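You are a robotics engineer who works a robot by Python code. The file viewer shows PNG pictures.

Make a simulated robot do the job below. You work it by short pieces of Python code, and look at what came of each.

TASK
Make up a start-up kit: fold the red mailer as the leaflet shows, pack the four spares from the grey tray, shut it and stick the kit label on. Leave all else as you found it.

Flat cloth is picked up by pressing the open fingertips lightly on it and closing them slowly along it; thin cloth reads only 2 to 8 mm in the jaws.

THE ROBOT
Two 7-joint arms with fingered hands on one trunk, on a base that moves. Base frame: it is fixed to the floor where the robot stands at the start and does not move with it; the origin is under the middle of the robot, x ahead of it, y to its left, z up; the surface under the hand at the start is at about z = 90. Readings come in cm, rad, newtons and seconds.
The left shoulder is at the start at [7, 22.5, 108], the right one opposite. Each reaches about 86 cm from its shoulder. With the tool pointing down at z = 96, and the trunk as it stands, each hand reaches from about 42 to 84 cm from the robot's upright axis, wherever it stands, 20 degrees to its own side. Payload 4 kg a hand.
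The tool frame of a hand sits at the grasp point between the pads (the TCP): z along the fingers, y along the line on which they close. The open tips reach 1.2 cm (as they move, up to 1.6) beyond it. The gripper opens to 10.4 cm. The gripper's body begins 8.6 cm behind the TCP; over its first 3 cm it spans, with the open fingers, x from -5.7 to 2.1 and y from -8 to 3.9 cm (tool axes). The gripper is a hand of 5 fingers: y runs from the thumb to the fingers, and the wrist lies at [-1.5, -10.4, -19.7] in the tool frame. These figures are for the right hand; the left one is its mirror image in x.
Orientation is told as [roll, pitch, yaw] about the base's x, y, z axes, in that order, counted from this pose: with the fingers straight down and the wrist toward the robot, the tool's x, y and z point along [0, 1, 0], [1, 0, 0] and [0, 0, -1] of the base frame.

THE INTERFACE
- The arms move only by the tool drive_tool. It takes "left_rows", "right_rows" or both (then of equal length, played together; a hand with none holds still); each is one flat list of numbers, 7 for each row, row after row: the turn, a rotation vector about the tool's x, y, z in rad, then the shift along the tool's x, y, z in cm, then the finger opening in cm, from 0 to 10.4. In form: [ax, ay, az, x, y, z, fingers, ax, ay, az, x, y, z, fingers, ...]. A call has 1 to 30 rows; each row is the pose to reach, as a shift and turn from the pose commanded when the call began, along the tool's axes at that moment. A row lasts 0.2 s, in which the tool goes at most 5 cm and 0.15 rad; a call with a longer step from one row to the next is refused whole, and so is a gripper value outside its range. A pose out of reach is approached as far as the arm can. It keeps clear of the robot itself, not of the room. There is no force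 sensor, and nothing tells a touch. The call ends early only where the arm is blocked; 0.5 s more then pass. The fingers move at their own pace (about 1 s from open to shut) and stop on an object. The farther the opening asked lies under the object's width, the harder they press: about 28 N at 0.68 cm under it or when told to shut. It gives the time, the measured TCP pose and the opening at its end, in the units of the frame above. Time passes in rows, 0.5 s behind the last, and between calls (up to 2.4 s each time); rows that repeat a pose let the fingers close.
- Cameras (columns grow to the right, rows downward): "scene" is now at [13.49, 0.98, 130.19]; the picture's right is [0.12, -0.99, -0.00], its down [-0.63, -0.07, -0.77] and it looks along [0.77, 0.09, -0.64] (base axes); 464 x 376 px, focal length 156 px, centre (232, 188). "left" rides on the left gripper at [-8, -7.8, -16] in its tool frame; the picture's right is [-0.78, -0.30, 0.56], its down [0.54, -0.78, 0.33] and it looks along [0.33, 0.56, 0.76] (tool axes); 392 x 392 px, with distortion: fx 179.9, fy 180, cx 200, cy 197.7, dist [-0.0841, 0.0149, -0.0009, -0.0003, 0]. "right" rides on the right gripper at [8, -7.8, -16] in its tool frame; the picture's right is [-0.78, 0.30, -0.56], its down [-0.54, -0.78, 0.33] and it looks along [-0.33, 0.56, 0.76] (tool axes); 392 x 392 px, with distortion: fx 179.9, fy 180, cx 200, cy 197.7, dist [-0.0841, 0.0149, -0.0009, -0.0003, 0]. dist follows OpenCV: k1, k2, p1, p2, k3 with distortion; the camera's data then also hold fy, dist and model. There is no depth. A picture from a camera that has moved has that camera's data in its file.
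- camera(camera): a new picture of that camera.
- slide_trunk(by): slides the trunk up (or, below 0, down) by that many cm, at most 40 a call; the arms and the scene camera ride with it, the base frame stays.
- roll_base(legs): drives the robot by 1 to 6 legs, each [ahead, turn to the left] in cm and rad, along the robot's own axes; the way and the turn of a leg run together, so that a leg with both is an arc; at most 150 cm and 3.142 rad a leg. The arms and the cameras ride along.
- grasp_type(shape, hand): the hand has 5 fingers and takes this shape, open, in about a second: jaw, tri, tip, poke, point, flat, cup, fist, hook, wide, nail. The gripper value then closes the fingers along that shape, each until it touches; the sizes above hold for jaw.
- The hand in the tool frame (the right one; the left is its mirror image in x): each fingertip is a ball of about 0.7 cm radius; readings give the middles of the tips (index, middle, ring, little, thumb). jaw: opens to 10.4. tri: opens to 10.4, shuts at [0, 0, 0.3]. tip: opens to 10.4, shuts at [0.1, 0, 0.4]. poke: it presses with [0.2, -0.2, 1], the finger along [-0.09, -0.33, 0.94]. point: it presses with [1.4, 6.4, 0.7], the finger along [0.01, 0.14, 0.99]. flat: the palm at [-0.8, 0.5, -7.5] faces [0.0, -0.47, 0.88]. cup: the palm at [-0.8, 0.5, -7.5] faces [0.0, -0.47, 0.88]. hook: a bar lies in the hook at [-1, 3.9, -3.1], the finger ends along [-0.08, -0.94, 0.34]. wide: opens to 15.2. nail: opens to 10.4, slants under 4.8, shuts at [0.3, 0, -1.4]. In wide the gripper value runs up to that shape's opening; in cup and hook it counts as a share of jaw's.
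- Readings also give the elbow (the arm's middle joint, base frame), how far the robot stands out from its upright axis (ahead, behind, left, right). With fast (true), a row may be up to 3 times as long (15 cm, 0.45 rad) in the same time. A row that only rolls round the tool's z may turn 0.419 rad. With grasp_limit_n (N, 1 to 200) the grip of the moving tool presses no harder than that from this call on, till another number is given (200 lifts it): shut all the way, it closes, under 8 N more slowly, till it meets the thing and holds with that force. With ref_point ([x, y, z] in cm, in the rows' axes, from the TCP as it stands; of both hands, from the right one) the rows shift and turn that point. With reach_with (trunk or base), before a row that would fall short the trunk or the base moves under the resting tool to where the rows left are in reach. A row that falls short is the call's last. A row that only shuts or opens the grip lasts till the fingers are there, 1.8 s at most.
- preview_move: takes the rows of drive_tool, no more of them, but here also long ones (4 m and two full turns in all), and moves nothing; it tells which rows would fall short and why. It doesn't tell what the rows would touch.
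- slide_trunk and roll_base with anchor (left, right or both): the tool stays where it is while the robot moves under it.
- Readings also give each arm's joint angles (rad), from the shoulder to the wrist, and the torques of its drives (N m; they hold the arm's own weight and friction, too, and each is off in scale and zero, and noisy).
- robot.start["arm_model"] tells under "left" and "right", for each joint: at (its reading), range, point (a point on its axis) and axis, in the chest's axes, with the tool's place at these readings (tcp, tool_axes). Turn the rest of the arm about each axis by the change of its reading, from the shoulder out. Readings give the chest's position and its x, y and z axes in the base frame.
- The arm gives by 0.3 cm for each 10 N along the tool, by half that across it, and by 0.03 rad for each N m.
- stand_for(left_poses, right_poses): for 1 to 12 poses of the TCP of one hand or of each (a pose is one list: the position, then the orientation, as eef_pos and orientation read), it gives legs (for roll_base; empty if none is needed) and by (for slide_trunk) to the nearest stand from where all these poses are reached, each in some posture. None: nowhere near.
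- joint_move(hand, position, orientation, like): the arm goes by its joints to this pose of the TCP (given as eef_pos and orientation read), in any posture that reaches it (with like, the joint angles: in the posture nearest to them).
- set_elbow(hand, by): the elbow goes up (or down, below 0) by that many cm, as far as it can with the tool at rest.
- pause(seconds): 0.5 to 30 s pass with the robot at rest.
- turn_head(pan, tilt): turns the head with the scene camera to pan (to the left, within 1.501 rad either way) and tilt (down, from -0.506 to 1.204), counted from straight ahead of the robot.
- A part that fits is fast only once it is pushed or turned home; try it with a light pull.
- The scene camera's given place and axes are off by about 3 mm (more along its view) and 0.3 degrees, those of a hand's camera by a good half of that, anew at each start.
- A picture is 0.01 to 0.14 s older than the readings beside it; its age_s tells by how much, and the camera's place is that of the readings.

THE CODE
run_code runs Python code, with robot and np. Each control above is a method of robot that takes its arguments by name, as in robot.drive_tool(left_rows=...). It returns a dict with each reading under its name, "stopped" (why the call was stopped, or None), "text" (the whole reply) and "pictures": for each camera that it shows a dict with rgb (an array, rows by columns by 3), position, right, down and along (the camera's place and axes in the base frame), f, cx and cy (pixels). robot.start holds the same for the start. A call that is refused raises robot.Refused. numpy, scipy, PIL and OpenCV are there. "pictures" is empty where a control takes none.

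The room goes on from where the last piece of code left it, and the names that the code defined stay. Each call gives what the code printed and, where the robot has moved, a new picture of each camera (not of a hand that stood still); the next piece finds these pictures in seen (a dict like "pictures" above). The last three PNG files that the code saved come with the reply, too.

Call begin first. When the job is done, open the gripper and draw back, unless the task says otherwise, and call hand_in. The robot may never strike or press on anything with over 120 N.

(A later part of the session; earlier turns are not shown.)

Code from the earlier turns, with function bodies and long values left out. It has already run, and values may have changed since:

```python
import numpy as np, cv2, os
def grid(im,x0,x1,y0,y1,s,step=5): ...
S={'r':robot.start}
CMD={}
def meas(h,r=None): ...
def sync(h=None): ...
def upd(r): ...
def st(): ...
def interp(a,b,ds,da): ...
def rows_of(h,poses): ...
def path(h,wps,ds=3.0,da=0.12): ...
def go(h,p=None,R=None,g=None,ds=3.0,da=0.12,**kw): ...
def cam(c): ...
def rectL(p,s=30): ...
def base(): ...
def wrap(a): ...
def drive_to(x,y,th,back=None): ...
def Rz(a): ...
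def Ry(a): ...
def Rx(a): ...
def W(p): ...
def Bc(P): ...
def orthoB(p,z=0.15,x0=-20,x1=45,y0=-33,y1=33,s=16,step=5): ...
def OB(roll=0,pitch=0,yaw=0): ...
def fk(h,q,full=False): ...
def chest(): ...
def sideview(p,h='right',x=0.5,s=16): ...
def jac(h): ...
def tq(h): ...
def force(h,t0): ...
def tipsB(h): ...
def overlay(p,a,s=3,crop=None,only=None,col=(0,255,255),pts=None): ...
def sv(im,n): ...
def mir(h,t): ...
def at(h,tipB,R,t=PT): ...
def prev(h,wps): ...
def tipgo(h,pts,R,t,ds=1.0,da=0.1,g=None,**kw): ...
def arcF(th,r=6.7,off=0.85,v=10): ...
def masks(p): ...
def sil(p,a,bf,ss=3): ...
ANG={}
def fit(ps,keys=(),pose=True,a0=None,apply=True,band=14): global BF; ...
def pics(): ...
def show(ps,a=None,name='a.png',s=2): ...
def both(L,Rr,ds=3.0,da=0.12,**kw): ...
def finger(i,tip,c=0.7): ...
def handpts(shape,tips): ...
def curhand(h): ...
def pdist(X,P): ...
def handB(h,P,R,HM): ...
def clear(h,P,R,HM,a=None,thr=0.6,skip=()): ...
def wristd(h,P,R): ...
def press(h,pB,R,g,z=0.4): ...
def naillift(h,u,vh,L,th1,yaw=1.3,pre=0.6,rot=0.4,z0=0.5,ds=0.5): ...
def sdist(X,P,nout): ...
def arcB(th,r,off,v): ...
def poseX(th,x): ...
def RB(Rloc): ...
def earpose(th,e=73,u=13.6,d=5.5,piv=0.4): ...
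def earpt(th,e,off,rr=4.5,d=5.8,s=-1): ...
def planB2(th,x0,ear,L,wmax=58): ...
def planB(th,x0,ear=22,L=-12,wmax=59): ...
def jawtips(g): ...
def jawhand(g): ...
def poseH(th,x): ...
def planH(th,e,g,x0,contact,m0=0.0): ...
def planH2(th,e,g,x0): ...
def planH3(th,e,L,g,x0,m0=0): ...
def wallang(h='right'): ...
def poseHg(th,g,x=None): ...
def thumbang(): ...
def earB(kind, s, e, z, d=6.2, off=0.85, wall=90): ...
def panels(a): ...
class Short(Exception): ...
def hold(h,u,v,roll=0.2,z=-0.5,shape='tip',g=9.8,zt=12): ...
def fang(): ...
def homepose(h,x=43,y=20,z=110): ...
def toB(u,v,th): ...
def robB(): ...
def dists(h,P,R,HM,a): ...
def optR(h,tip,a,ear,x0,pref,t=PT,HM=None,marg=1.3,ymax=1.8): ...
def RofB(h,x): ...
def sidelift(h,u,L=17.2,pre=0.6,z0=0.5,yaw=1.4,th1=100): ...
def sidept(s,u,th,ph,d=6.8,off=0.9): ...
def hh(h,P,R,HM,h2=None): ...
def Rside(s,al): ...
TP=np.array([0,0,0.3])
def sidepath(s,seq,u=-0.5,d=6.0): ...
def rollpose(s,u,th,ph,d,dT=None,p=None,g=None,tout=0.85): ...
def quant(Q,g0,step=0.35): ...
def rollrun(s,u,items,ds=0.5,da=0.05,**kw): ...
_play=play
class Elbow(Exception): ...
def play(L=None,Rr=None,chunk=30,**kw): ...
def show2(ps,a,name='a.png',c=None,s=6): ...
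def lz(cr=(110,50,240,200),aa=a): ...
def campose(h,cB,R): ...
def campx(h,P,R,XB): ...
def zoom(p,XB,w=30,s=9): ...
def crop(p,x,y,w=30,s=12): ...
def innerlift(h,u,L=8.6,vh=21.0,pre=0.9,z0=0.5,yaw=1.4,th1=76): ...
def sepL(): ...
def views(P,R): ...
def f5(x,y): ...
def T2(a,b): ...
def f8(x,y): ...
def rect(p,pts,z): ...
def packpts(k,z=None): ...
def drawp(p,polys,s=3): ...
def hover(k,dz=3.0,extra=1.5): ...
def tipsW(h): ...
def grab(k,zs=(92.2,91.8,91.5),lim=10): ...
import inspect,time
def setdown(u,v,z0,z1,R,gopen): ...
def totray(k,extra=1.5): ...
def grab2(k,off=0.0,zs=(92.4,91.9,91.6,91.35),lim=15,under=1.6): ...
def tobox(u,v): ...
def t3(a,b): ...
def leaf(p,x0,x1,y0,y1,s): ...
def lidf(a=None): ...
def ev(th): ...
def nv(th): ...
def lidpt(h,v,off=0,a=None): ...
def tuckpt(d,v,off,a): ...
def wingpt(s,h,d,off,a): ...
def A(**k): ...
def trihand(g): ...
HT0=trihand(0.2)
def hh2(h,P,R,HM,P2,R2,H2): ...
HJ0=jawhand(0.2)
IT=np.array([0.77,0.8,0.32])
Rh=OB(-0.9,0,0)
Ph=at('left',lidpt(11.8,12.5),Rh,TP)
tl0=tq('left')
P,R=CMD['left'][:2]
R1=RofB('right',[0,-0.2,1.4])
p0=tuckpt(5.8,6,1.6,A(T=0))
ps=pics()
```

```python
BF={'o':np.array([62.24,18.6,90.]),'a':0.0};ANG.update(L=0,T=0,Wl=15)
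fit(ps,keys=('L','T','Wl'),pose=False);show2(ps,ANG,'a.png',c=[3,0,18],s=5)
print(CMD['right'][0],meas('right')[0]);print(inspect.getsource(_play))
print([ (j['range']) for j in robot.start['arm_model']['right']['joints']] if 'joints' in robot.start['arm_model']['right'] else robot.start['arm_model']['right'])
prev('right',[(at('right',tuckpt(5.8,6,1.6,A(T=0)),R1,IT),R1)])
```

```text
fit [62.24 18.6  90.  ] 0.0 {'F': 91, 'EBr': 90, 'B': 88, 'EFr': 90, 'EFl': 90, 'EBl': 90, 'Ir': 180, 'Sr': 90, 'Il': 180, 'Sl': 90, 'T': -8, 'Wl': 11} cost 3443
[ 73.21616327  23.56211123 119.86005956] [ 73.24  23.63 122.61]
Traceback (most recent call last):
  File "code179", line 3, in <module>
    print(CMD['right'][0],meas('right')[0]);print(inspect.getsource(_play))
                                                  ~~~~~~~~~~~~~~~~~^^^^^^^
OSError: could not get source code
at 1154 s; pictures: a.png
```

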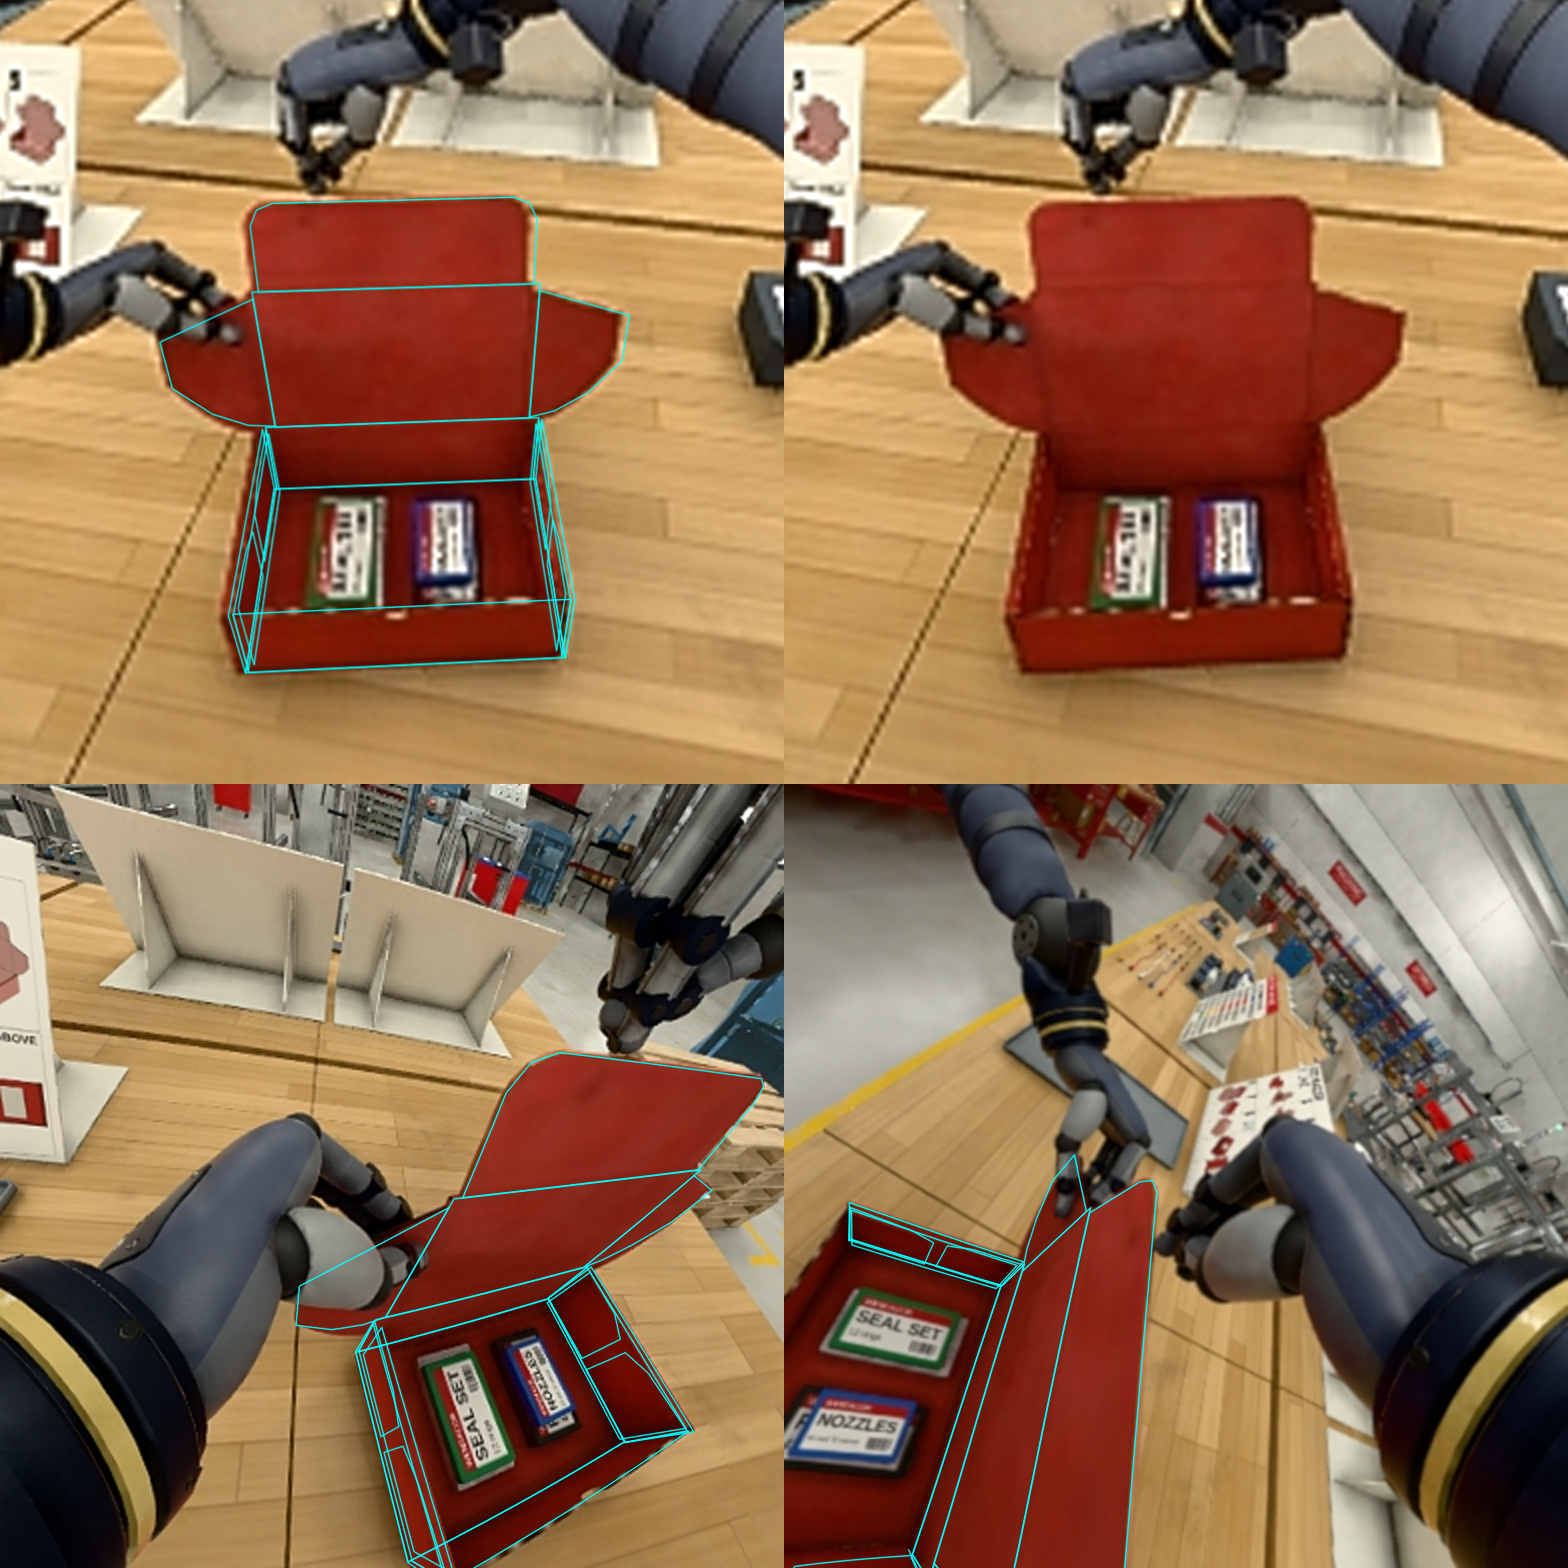

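```python
am=robot.start['arm_model']['right']
print({k:(v if k in('range',) else type(v)) for k,v in am.items()} if isinstance(am,dict) else am)
try: print([j['range'] for j in am['joints']])
except Exception as e: print(e)
r=robot.pause(seconds=0.5);upd(r);print(r['text'][:600])
sync('right');ANG.update(T=0)
for x in ([0,-0.2,1.4],[0,-0.4,1.4],[0.1,-0.35,1.2]):
    R=RofB('right',x);print(x)
    prev('right',[(at('right',tuckpt(5.8,6,1.6,A(T=0)),R,IT),R),(at('right',tuckpt(5.8,6,0.85,A(T=50)),R,IT),R),(at('right',tuckpt(5.8,6,0.85,A(T=100)),R,IT),R)])
```

```text
{'at': <class 'list'>, 'range': [[-1.15192, 2.96706], [-0.40143, 2.56563], [-2.56563, 2.56563], [0.03491, 2.51327], [-2.86234, 2.86234], [-2.00713, 2.00713], [-3.00197, 3.00197]], 'point': <class 'list'>, 'axis': <class 'list'>, 'slides': <class 'list'>, 'tcp': <class 'list'>, 'tool_axes': <class 'list'>}
'joints'
time: 1154.6
left_eef_pos: [70.45, 31.25, 110.41]
left_orientation: [-0.899, -0.015, -0.003]
left_width: 0.01
left_shape: jaw
left_fingertips: [[-0.38, 0.7, 0.39], [1.2, 0.66, 0.24], [2.9, 0.23, -0.01], [4.18, 0.31, -1.33], [0.15, -0.6, 0.26]]
left_joint angles: [1.335, 1.091, -1.573, 1.796, 1.518, -0.335, 1.0]
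left_joint torques: [10.47, 1.22, 5.04, 0.5, 0.07, 0.15, -0.23]
left_elbow: [36.93, 67.44, 127.06]
right_eef_pos: [73.21, 23.63, 122.61]
right_orientation: [-0.007, -0.227, 1.395]
right_width: 0.0
right_shape: tri
right_fingertips: [[0.51, -0.1, 0.21], [-1.01, -0.96, -0.37], [-2.57, -0.
[0, -0.2, 1.4]
every row is in reach
right fingertips at the last pose, as now bent (base frame): [[65.0, 23.3, 111.2], [66.3, 22.2, 111.7], [67.8, 21.4, 117.8], [68.9, 20.9, 118.3], [65.8, 23.8, 111.8]]
[0, -0.4, 1.4]
every row is in reach
right fingertips at the last pose, as now bent (base frame): [[65.0, 23.4, 111.1], [66.3, 22.2, 111.3], [67.6, 20.2, 117.2], [68.7, 19.6, 117.6], [65.8, 23.8, 111.7]]
[0.1, -0.35, 1.2]
every row is in reach
right fingertips at the last pose, as now bent (base frame): [[64.8, 23.4, 111.1], [65.8, 21.9, 111.6], [66.1, 20.2, 117.6], [67.0, 19.4, 118.3], [65.6, 23.6, 111.8]]
at 1155 s; pictures: scene
```

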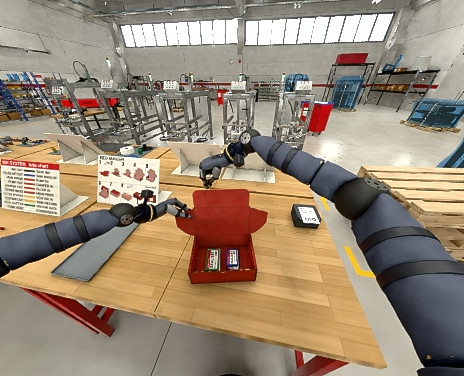

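```python
print(r['text'][600:1500])
CMD['right'][0]=np.array([73.21616327,23.56211123,119.86005956]);CMD['right'][1]=R1
tr0=tq('right')
rr=robot.drive_tool(right_rows=rows_of('right',[[CMD['right'][0]+[0,0,2.75],R1,0.0]]));upd(rr);CMD['right'][0]=CMD['right'][0]+[0,0,2.75]
print(rr['text'][:300],rr['stopped']);print(meas('right')[0],np.round(force('right',tr0),1),S['r']['right_joint angles'],S['r']['right_joint torques'])
```

```text
44, -6.45], [-3.71, -0.6, -7.13], [-0.22, 0.64, -0.18]]
right_joint angles: [1.642, 0.208, -1.424, 1.047, 2.072, -1.031, -0.698]
right_joint torques: [-0.44, -4.87, -10.41, 1.82, -2.99, -2.72, -0.17]
right_elbow: [49.51, -11.35, 133.82]
trunk travel left (down, up): [-80.6, 13.4]
robot x, y, heading: [11.16, 17.68, -0.043]
stands out: [67.6, 27.0, 57.5, 34.8]
chest position: [10.75, 17.45, 131.09]
chest axes: [[0.999, -0.045, 0.004], [0.045, 0.999, 0.0008], [-0.0041, -0.0006, 1.0]]
head pan, tilt: [0.0, 0.6]
time: 1155.9
left_eef_pos: [70.9, 31.4, 110.38]
left_orientation: [-0.901, -0.008, -0.002]
left_width: 0.01
left_shape: jaw
left_fingertips: [[-0.49, 0.72, 0.41], [1.2, 0.66, 0.24], [2.76, 0.3, 0.05], [4.18, 0.31, -1.33], [-0.04, -0.59, 0.26]]
left_joint angles: [1.337, 1.091, -1.571, 1.796, 1.52, - None
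[ 73.19  23.64 122.9 ] [ -2.2   3.3 -37.4] [1.656, 0.192, -1.417, 1.031, 2.059, -1.068, -0.684] [18.01, -1.1, 7.37, -1.04, 0.57, 0.41, 0.19]
at 1156 s; pictures: scene, right, left
```

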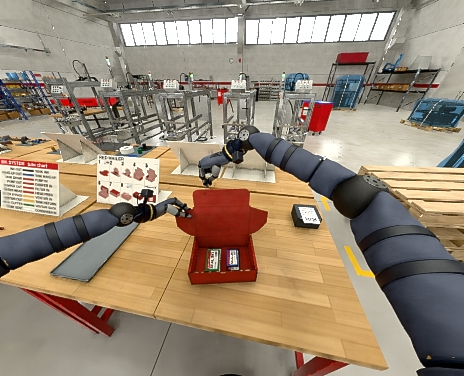

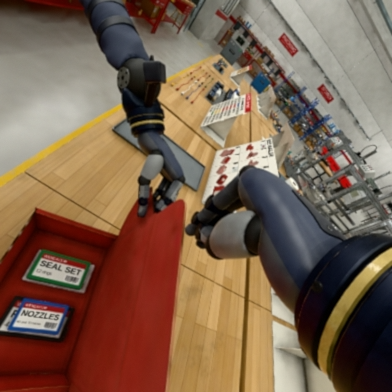

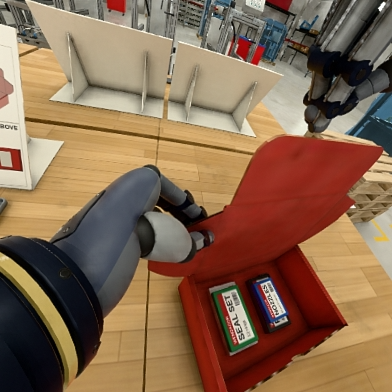

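```python
go('right',CMD['right'][0]+[0.5,0,2.0],g=0.8)
ps=pics();print(np.round(tipsB('right')[[0,1,4]],1).tolist(),np.round(tipsB('left')[[0,1,4]],1).tolist(),np.round(force('left',tl0),1))
ANG.update(L=0,T=0,Wl=5)
fit(ps[1:],keys=('L','T','Wl'));show2(ps,ANG,'a.png',c=[3,0,18],s=5)
print(np.round(tuckpt(7.5,0,0,ANG),2),np.round(lidpt(15.3,0),2))
```

```text
[[10.9, 5.4, 34.9], [12.5, 4.1, 35.2], [11.7, 5.6, 35.4]] [[9.4, 12.2, 20.5], [9.3, 13.3, 19.3], [8.1, 12.6, 20.2]] [-1.   1.   6.7]
fit [63.34 18.45 90.  ] 0.006 {'F': 91, 'EBr': 90, 'B': 88, 'EFr': 90, 'EFl': 90, 'EBl': 90, 'Ir': 180, 'Sr': 90, 'Il': 180, 'Sl': 90, 'Wl': 22} cost 3684
[ 8.87  0.   31.44] [ 8.67  0.   23.94]
at 1157 s; pictures: scene, right, a.png
```

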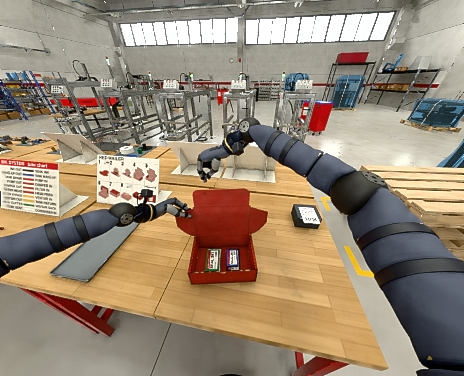

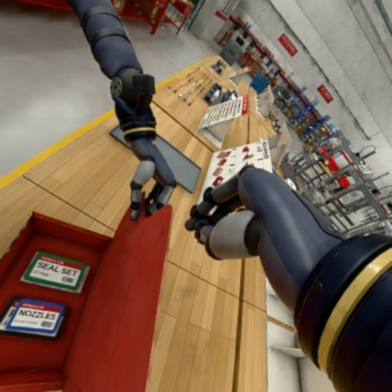

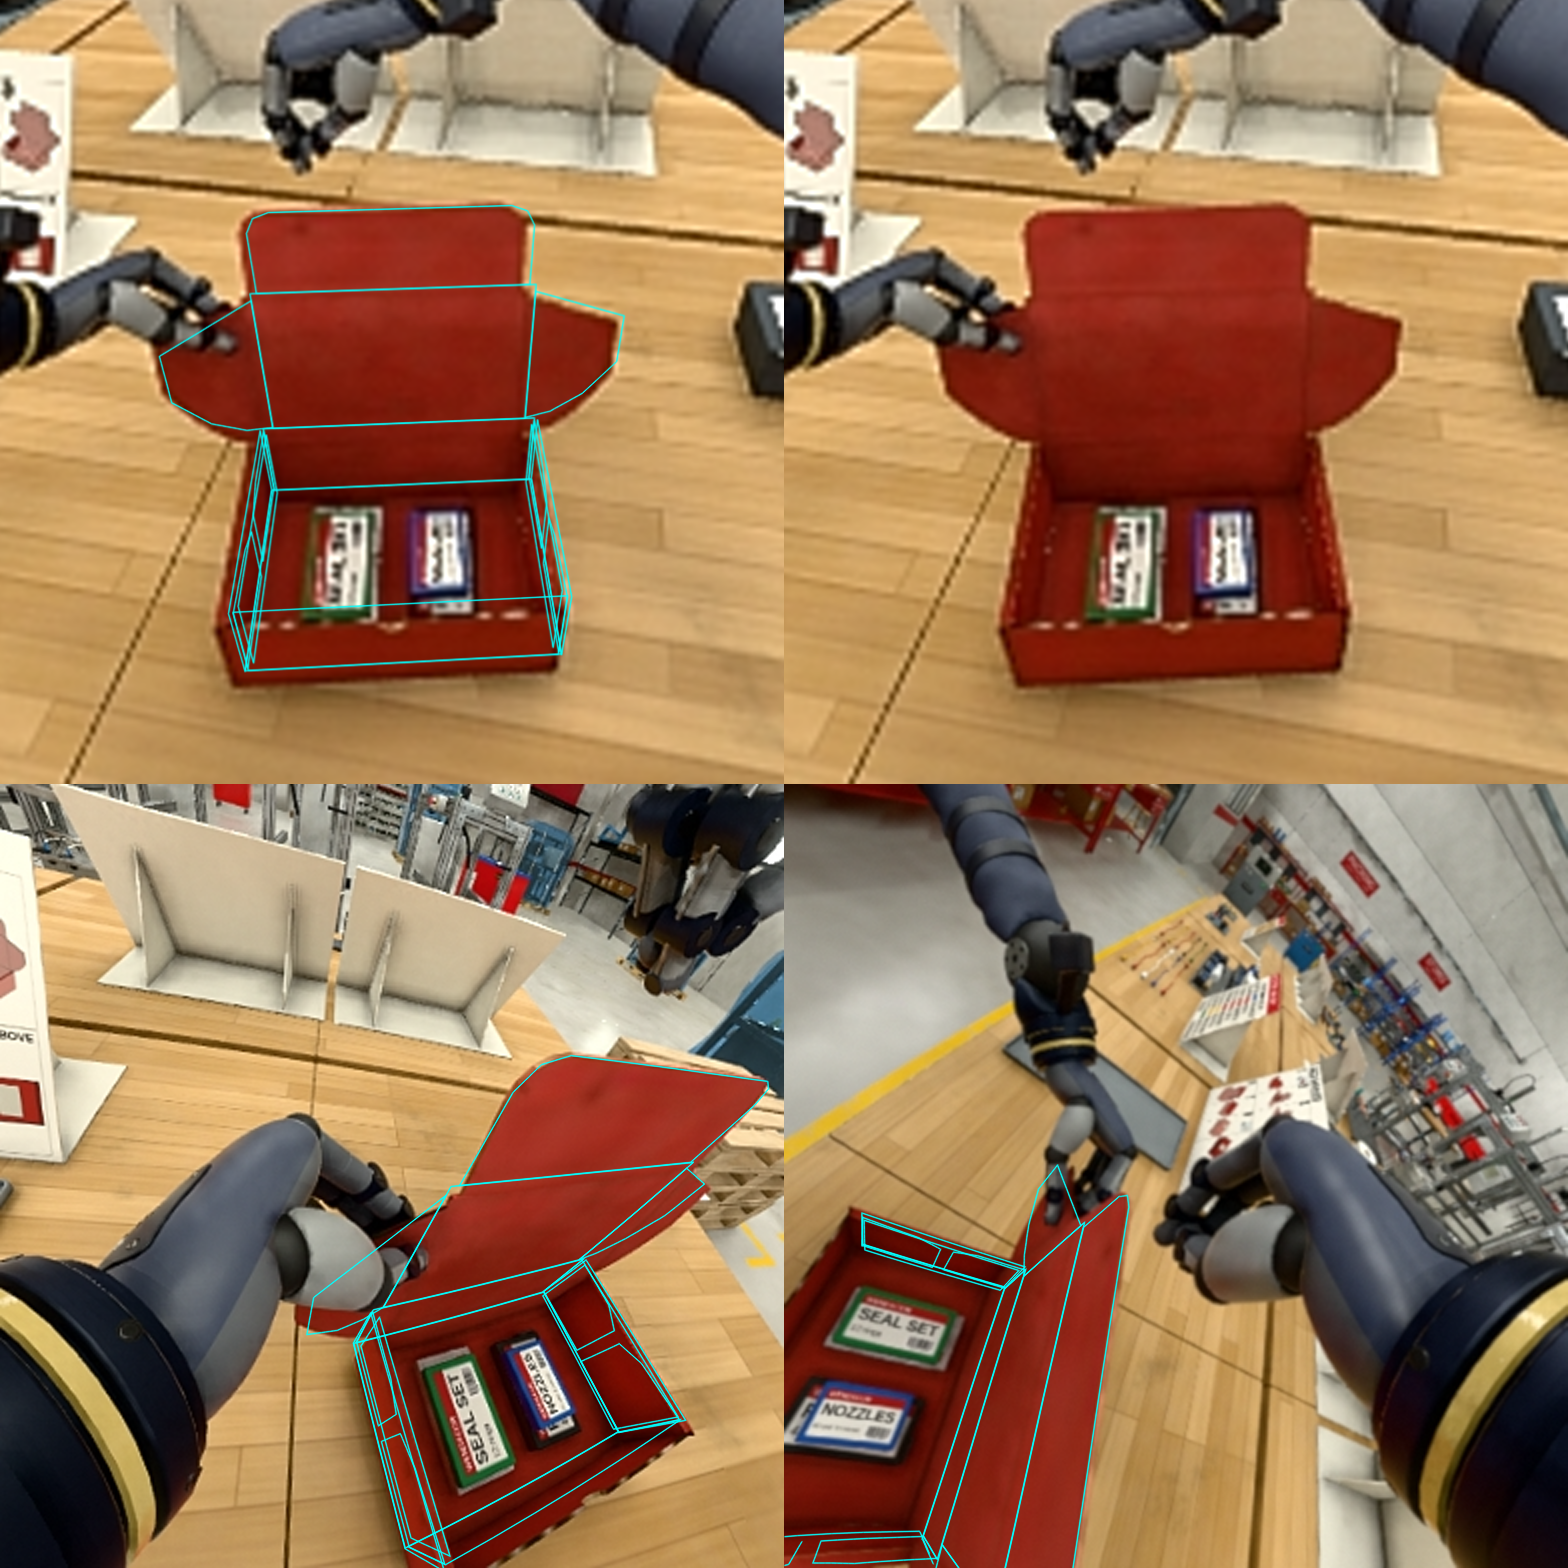

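```python
BF={'o':np.array([62.15,18.6,90.]),'a':0.0};ANG.update(L=-3,T=0,Wl=7)
go('right',g=1.2);P,R=CMD['right'][:2];play(None,[[P,R,1.2]]*2)
print(np.round(S['r']['right_fingertips'],2).tolist())
IT=np.array(S['r']['right_fingertips'][0])
p0=tuckpt(5.6,6,2.2,A(T=0))
tipgo('right',[p0+[0,0,4.5]],R1,IT,ds=1.5);tr0=tq('right')
for dz in (3,2,0):
    tipgo('right',[p0+[0,0,dz]],R1,IT,ds=1.0);F=force('right',tr0);print(dz,np.round(tipsB('right')[0],1),np.round(F,1))
    assert F[2]<8
Ts=[0,15,30,45]
tipgo('right',[tuckpt(5.6,6,0.85,A(T=T,L=-2)) for T in Ts],[RofB('right',[0.25*T/100,-0.2,1.4]) for T in Ts],IT,ds=0.8)
print(np.round(tipsB('right')[0],1),np.round(force('right',tr0),1),np.round(force('left',tl0),1))
ps=pics();ANG.update(T=45);fit(ps,keys=('T',),pose=False);show2(ps,ANG,'a.png',c=[3,0,18],s=5)
```

```text
[[0.9, 0.41, 0.14], [-1.02, -0.59, -0.42], [-2.43, -0.66, -5.52], [-3.72, -0.82, -6.23], [-0.03, 0.68, -0.46]]
3 [12.   6.1 32.3] [ 0.1 -0.1 -0.7]
2 [11.9  6.1 31.4] [-0.  -0.  -0.6]
0 [12.   6.2 29.5] [-1.4 -2.  -0.3]
[ 6.7  7.7 29. ] [ 1.4 -4.4  5.7] [-8.2  1.8  6.6]
fit [62.15 18.6  90.  ] 0.0 {'F': 91, 'EBr': 90, 'B': 88, 'L': -3, 'EFr': 90, 'EFl': 90, 'EBl': 90, 'Ir': 180, 'Sr': 90, 'Il': 180, 'Sl': 90, 'T': 75, 'Wl': 7} cost 8886
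at 1169 s; pictures: scene, right, left, a.png
```

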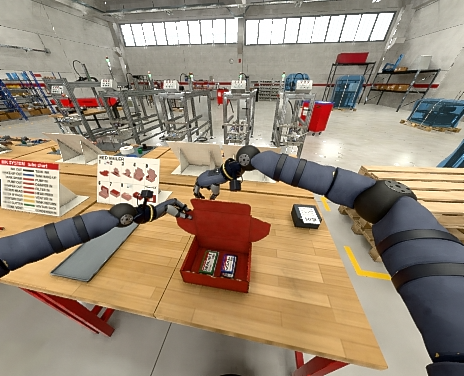

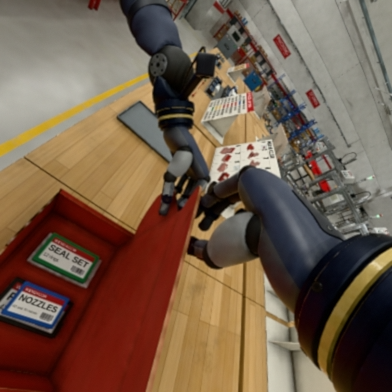

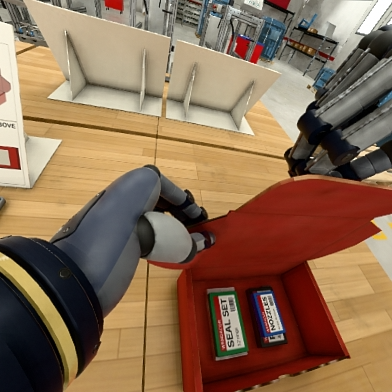

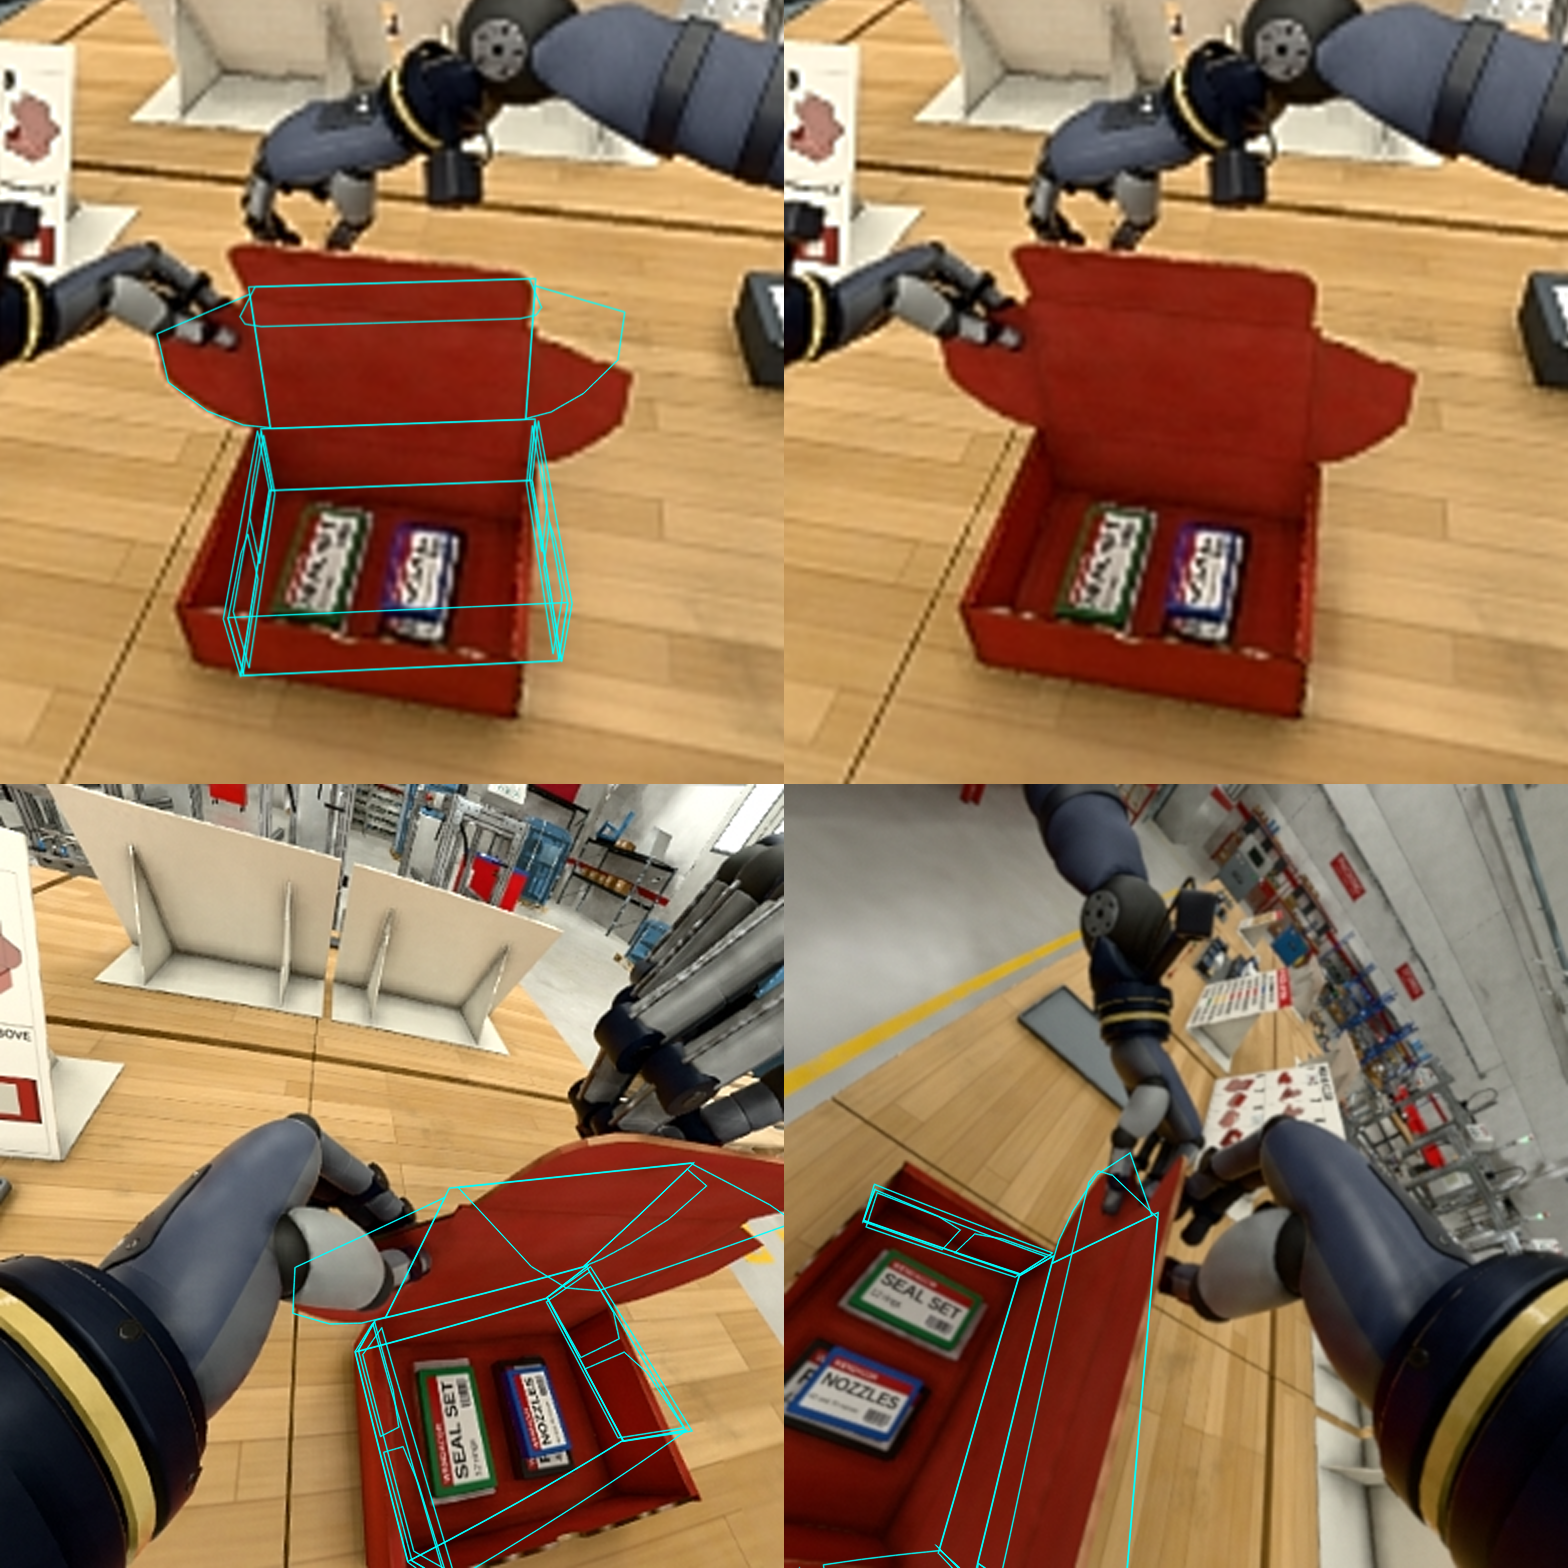

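```python
print(S['r']['right_width'],np.round(S['r']['right_fingertips'],2).tolist())
piv=W([8.2,12.4,0]);a_=-0.22
BF={'o':piv-Rz(a_)@np.array([8.2,12.4,0]),'a':a_};ANG.update(L=0,T=30,Wl=15)
fit(ps,keys=('L','T','Wl'));show2(ps,ANG,'a.png',c=[3,0,18],s=5)
print(np.round(tipsB('right')[[0,1,4]],1).tolist(),np.round(tipsB('left')[[0,1,2,3,4]],1).tolist())
```

```text
1.26 [[0.69, 2.06, 0.5], [-0.94, 1.28, 0.27], [-2.43, -0.66, -5.52], [-3.72, -0.82, -6.23], [-0.04, -1.42, 0.32]]
fit [60.84 19.84 90.  ] -0.224 {'F': 91, 'EBr': 90, 'B': 88, 'EFr': 90, 'EFl': 90, 'EBl': 90, 'Ir': 180, 'Sr': 90, 'Il': 180, 'Sl': 90, 'T': 29, 'Wl': 31} cost 4116
[[6.3, 8.1, 29.0], [8.0, 7.3, 29.2], [7.2, 4.7, 28.5]] [[7.5, 12.7, 20.5], [7.3, 13.8, 19.2], [7.1, 15.0, 18.2], [6.6, 16.8, 17.8], [6.2, 12.8, 20.1]]
at 1169 s; pictures: a.png
```

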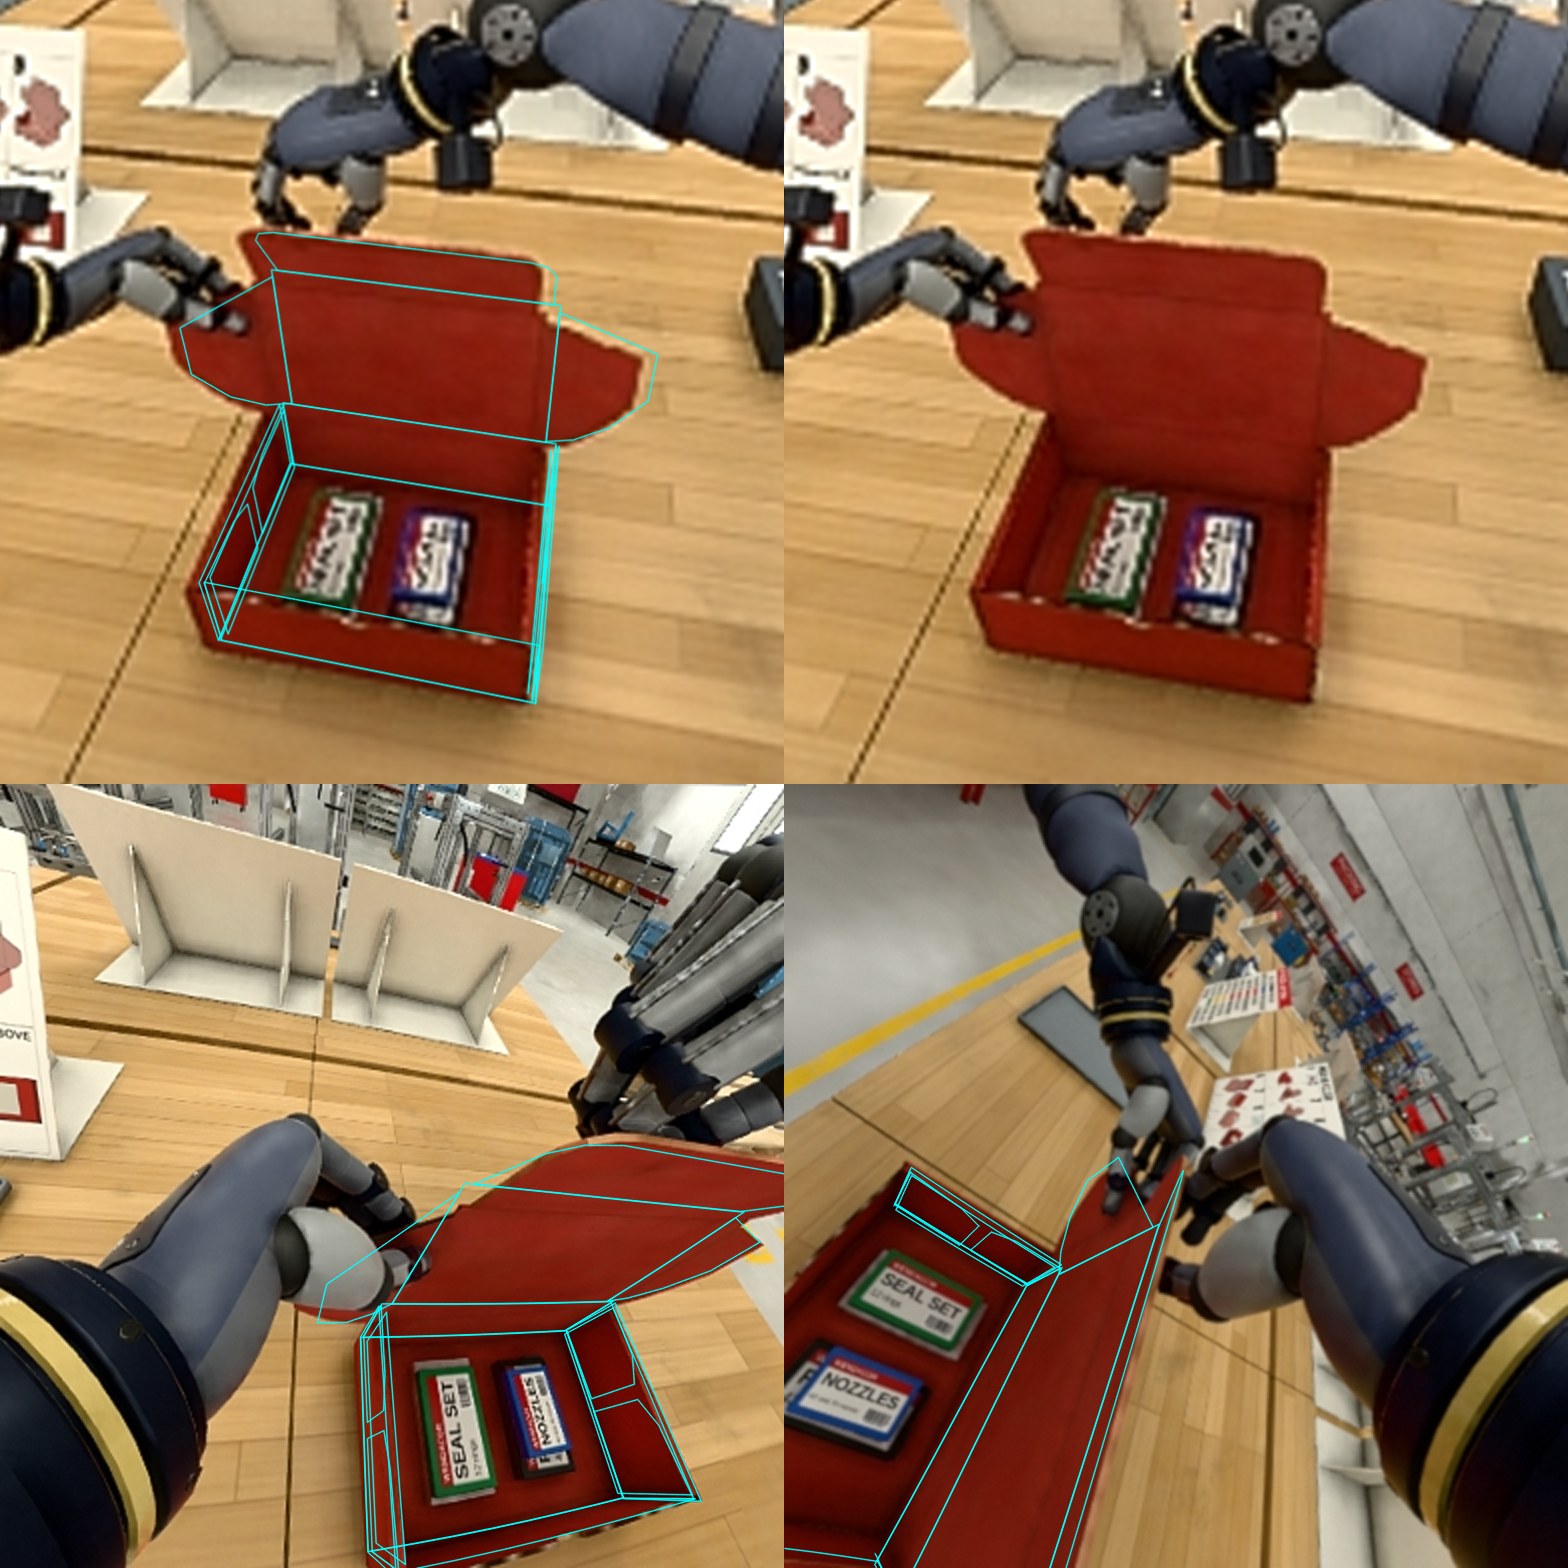

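```python
def fit2(ps,keys=(),pose=True,a0=None,apply=True,band=14,iters=22,pop=36,sig=0.6,seed=0,wts=None):
    global BF
    a0=dict(ANG if a0 is None else a0);M=[];rng=np.random.default_rng(seed)
    for p in ps:
        red,bg=masks(p);near=cv2.dilate((sil(p,a0,BF)>0).astype(np.uint8),np.ones((2*band+1,)*2,np.uint8));M.append((red*near,bg))
    wts=wts or [3 if 'dist' not in p else 1 for p in ps]
    def un(x):
        a=dict(a0);bf=dict(BF);i=0
        if pose: bf={'o':BF['o']+np.array([x[0],x[1],0]),'a':BF['a']+x[2]*0.05};i=3
        for k in keys: a[k]=float(a0.get(k,0)+x[i]*(5 if k in('L','B') else 10));i+=1
        return a,bf
    def cost(x):
        a,bf=un(x);c=0
        for p,(red,bg),w in zip(ps,M,wts):
            s=sil(p,a,bf);c+=w*((s*bg).sum()+((1-s)*red).sum())
        return c+0.5*np.sum(x**2)
    n=3*pose+len(keys);m=np.zeros(n);C=np.eye(n)*sig**2
    for it in range(iters):
        X=rng.multivariate_normal(m,C,pop);X[0]=m;c=np.array([cost(x) for x in X]);E=X[np.argsort(c)[:pop//4]]
        C=0.55*C+0.45*(E-m).T@(E-m)/len(E)+1e-6*np.eye(n);m=E.mean(0)
    a,bf=un(m)
    print('fit2',np.round(bf['o'],2),round(bf['a'],4),{k:round(a[k],1) for k in keys},'cost',round(cost(m)),'sd',np.round(np.sqrt(np.diag(C)),2))
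    if apply: BF=bf;ANG.update(a)
    return a,bf
t=time.time();fit2(ps,keys=('L','T','Wl','Wr'));print(time.time()-t)
show2(ps,ANG,'a.png',c=[3,0,18],s=5)
print(np.round(tipsB('right')[[0,1,4]],1).tolist(),np.round(tipsB('left')[[0,1,2,3,4]],1).tolist())
```

```text
fit2 [60.84 20.33 90.  ] -0.2012 {'L': 4.3, 'T': 15.7, 'Wl': 18.1, 'Wr': 1.2} cost 4032 sd [0.04 0.04 0.05 0.06 0.07 0.12 0.09]
18.13377332687378
[[6.6, 7.5, 29.0], [8.2, 6.7, 29.2], [7.4, 4.0, 28.5]] [[7.9, 12.1, 20.5], [7.8, 13.2, 19.2], [7.5, 14.4, 18.2], [7.1, 16.2, 17.8], [6.6, 12.2, 20.1]]
at 1169 s; pictures: a.png
```

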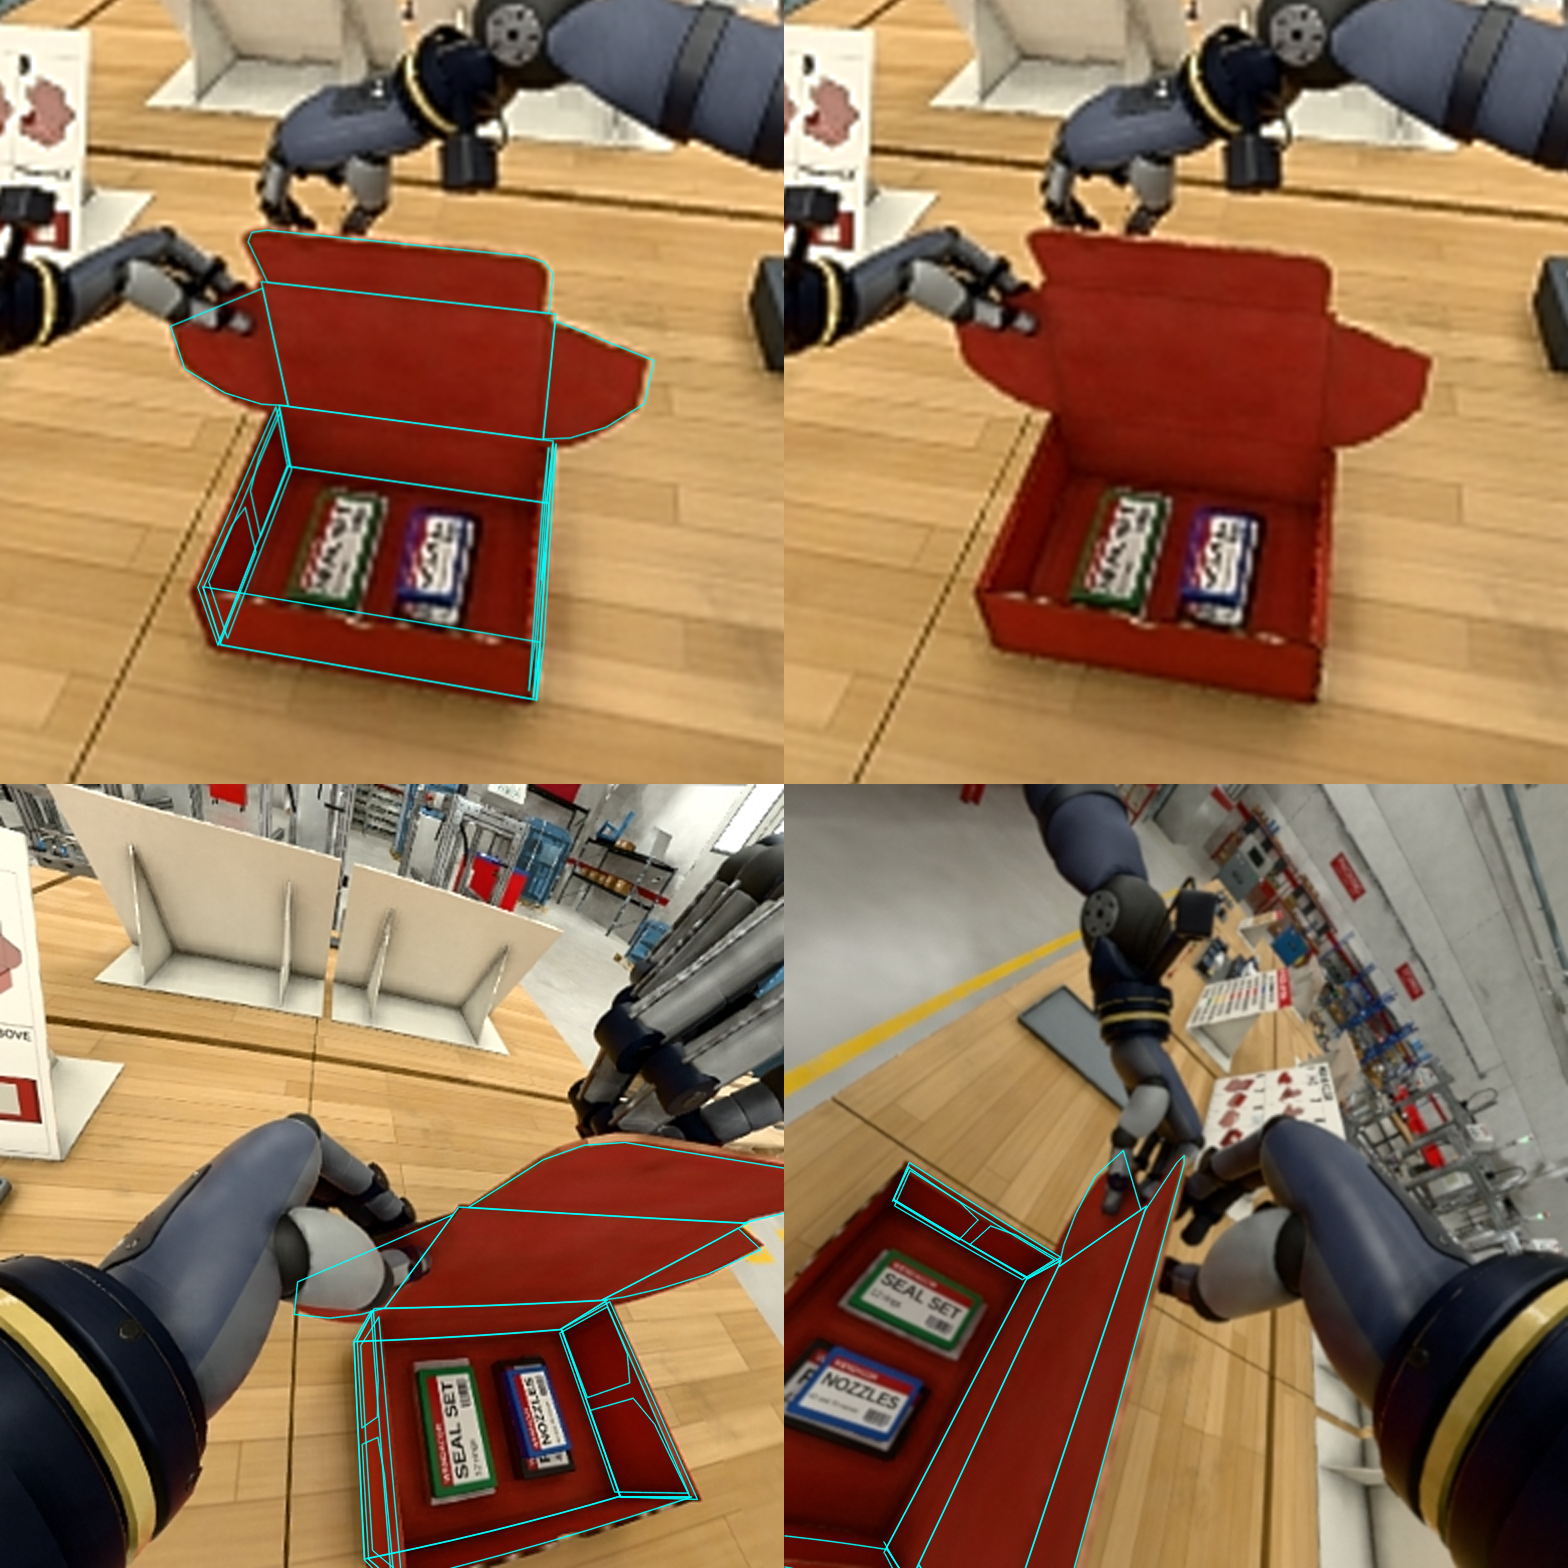

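```python
IT=np.array(S['r']['right_fingertips'][0]);HMr=curhand('right')
for T,d_ in ((20,5.4),(55,5.2),(100,5.2)):
    a=A(T=T);R=RofB('right',[0.1+0.2*T/100,-0.2,1.6]);P=at('right',tuckpt(d_,9.2,0.85,a),R,IT)
    print(T,wristd('right',P,R),clear('right',P,R,HMr,a,thr=0.8),hh('right',P,R,HMr))
go('left',CMD['left'][0]+[0,0,-0.4],ds=0.4)
Ts=[14,25,40,55];ds_=[5.5,5.3,5.2,5.1]
tipgo('right',[tuckpt(d_,9.2,0.85,A(T=T)) for T,d_ in zip(Ts,ds_)],[RofB('right',[0.1+0.2*T/100,-0.2,1.6]) for T in Ts],IT,ds=0.7)
print(np.round(tipsB('right')[[0,1,4]],1).tolist(),np.round(force('right',tr0),1),np.round(force('left',tl0),1))
ps=pics();ANG.update(T=50);fit2(ps,keys=('L','T','Wl'),sig=1.0);show2(ps,ANG,'a.png',c=[3,0,18],s=5)
```

```text
20 51.5 T/idxD:0.1 T/idxM:0.3 T/thD:0.6 other idxD/thP:7.2
55 47.9 T/idxD:0.1 T/thD:0.2 other idxD/thP:5.8
100 45.2 T/thD:-0.4 T/idxD:0.1 T/midD:0.3 other midM/thM:4.1
left err [-0.23 -0.07  0.68] 0.015
[[3.5, 8.4, 27.8], [5.2, 8.1, 28.2], [4.4, 5.5, 27.4]] [-0.9 -6.6  6.3] [-9.1  2.4 11. ]
fit2 [59.93 21.64 90.  ] -0.309 {'L': 5.5, 'T': 47.3, 'Wl': 14.2} cost 5272 sd [0.08 0.05 0.06 0.06 0.04 0.11]
at 1172 s; pictures: scene, right, a.png
```

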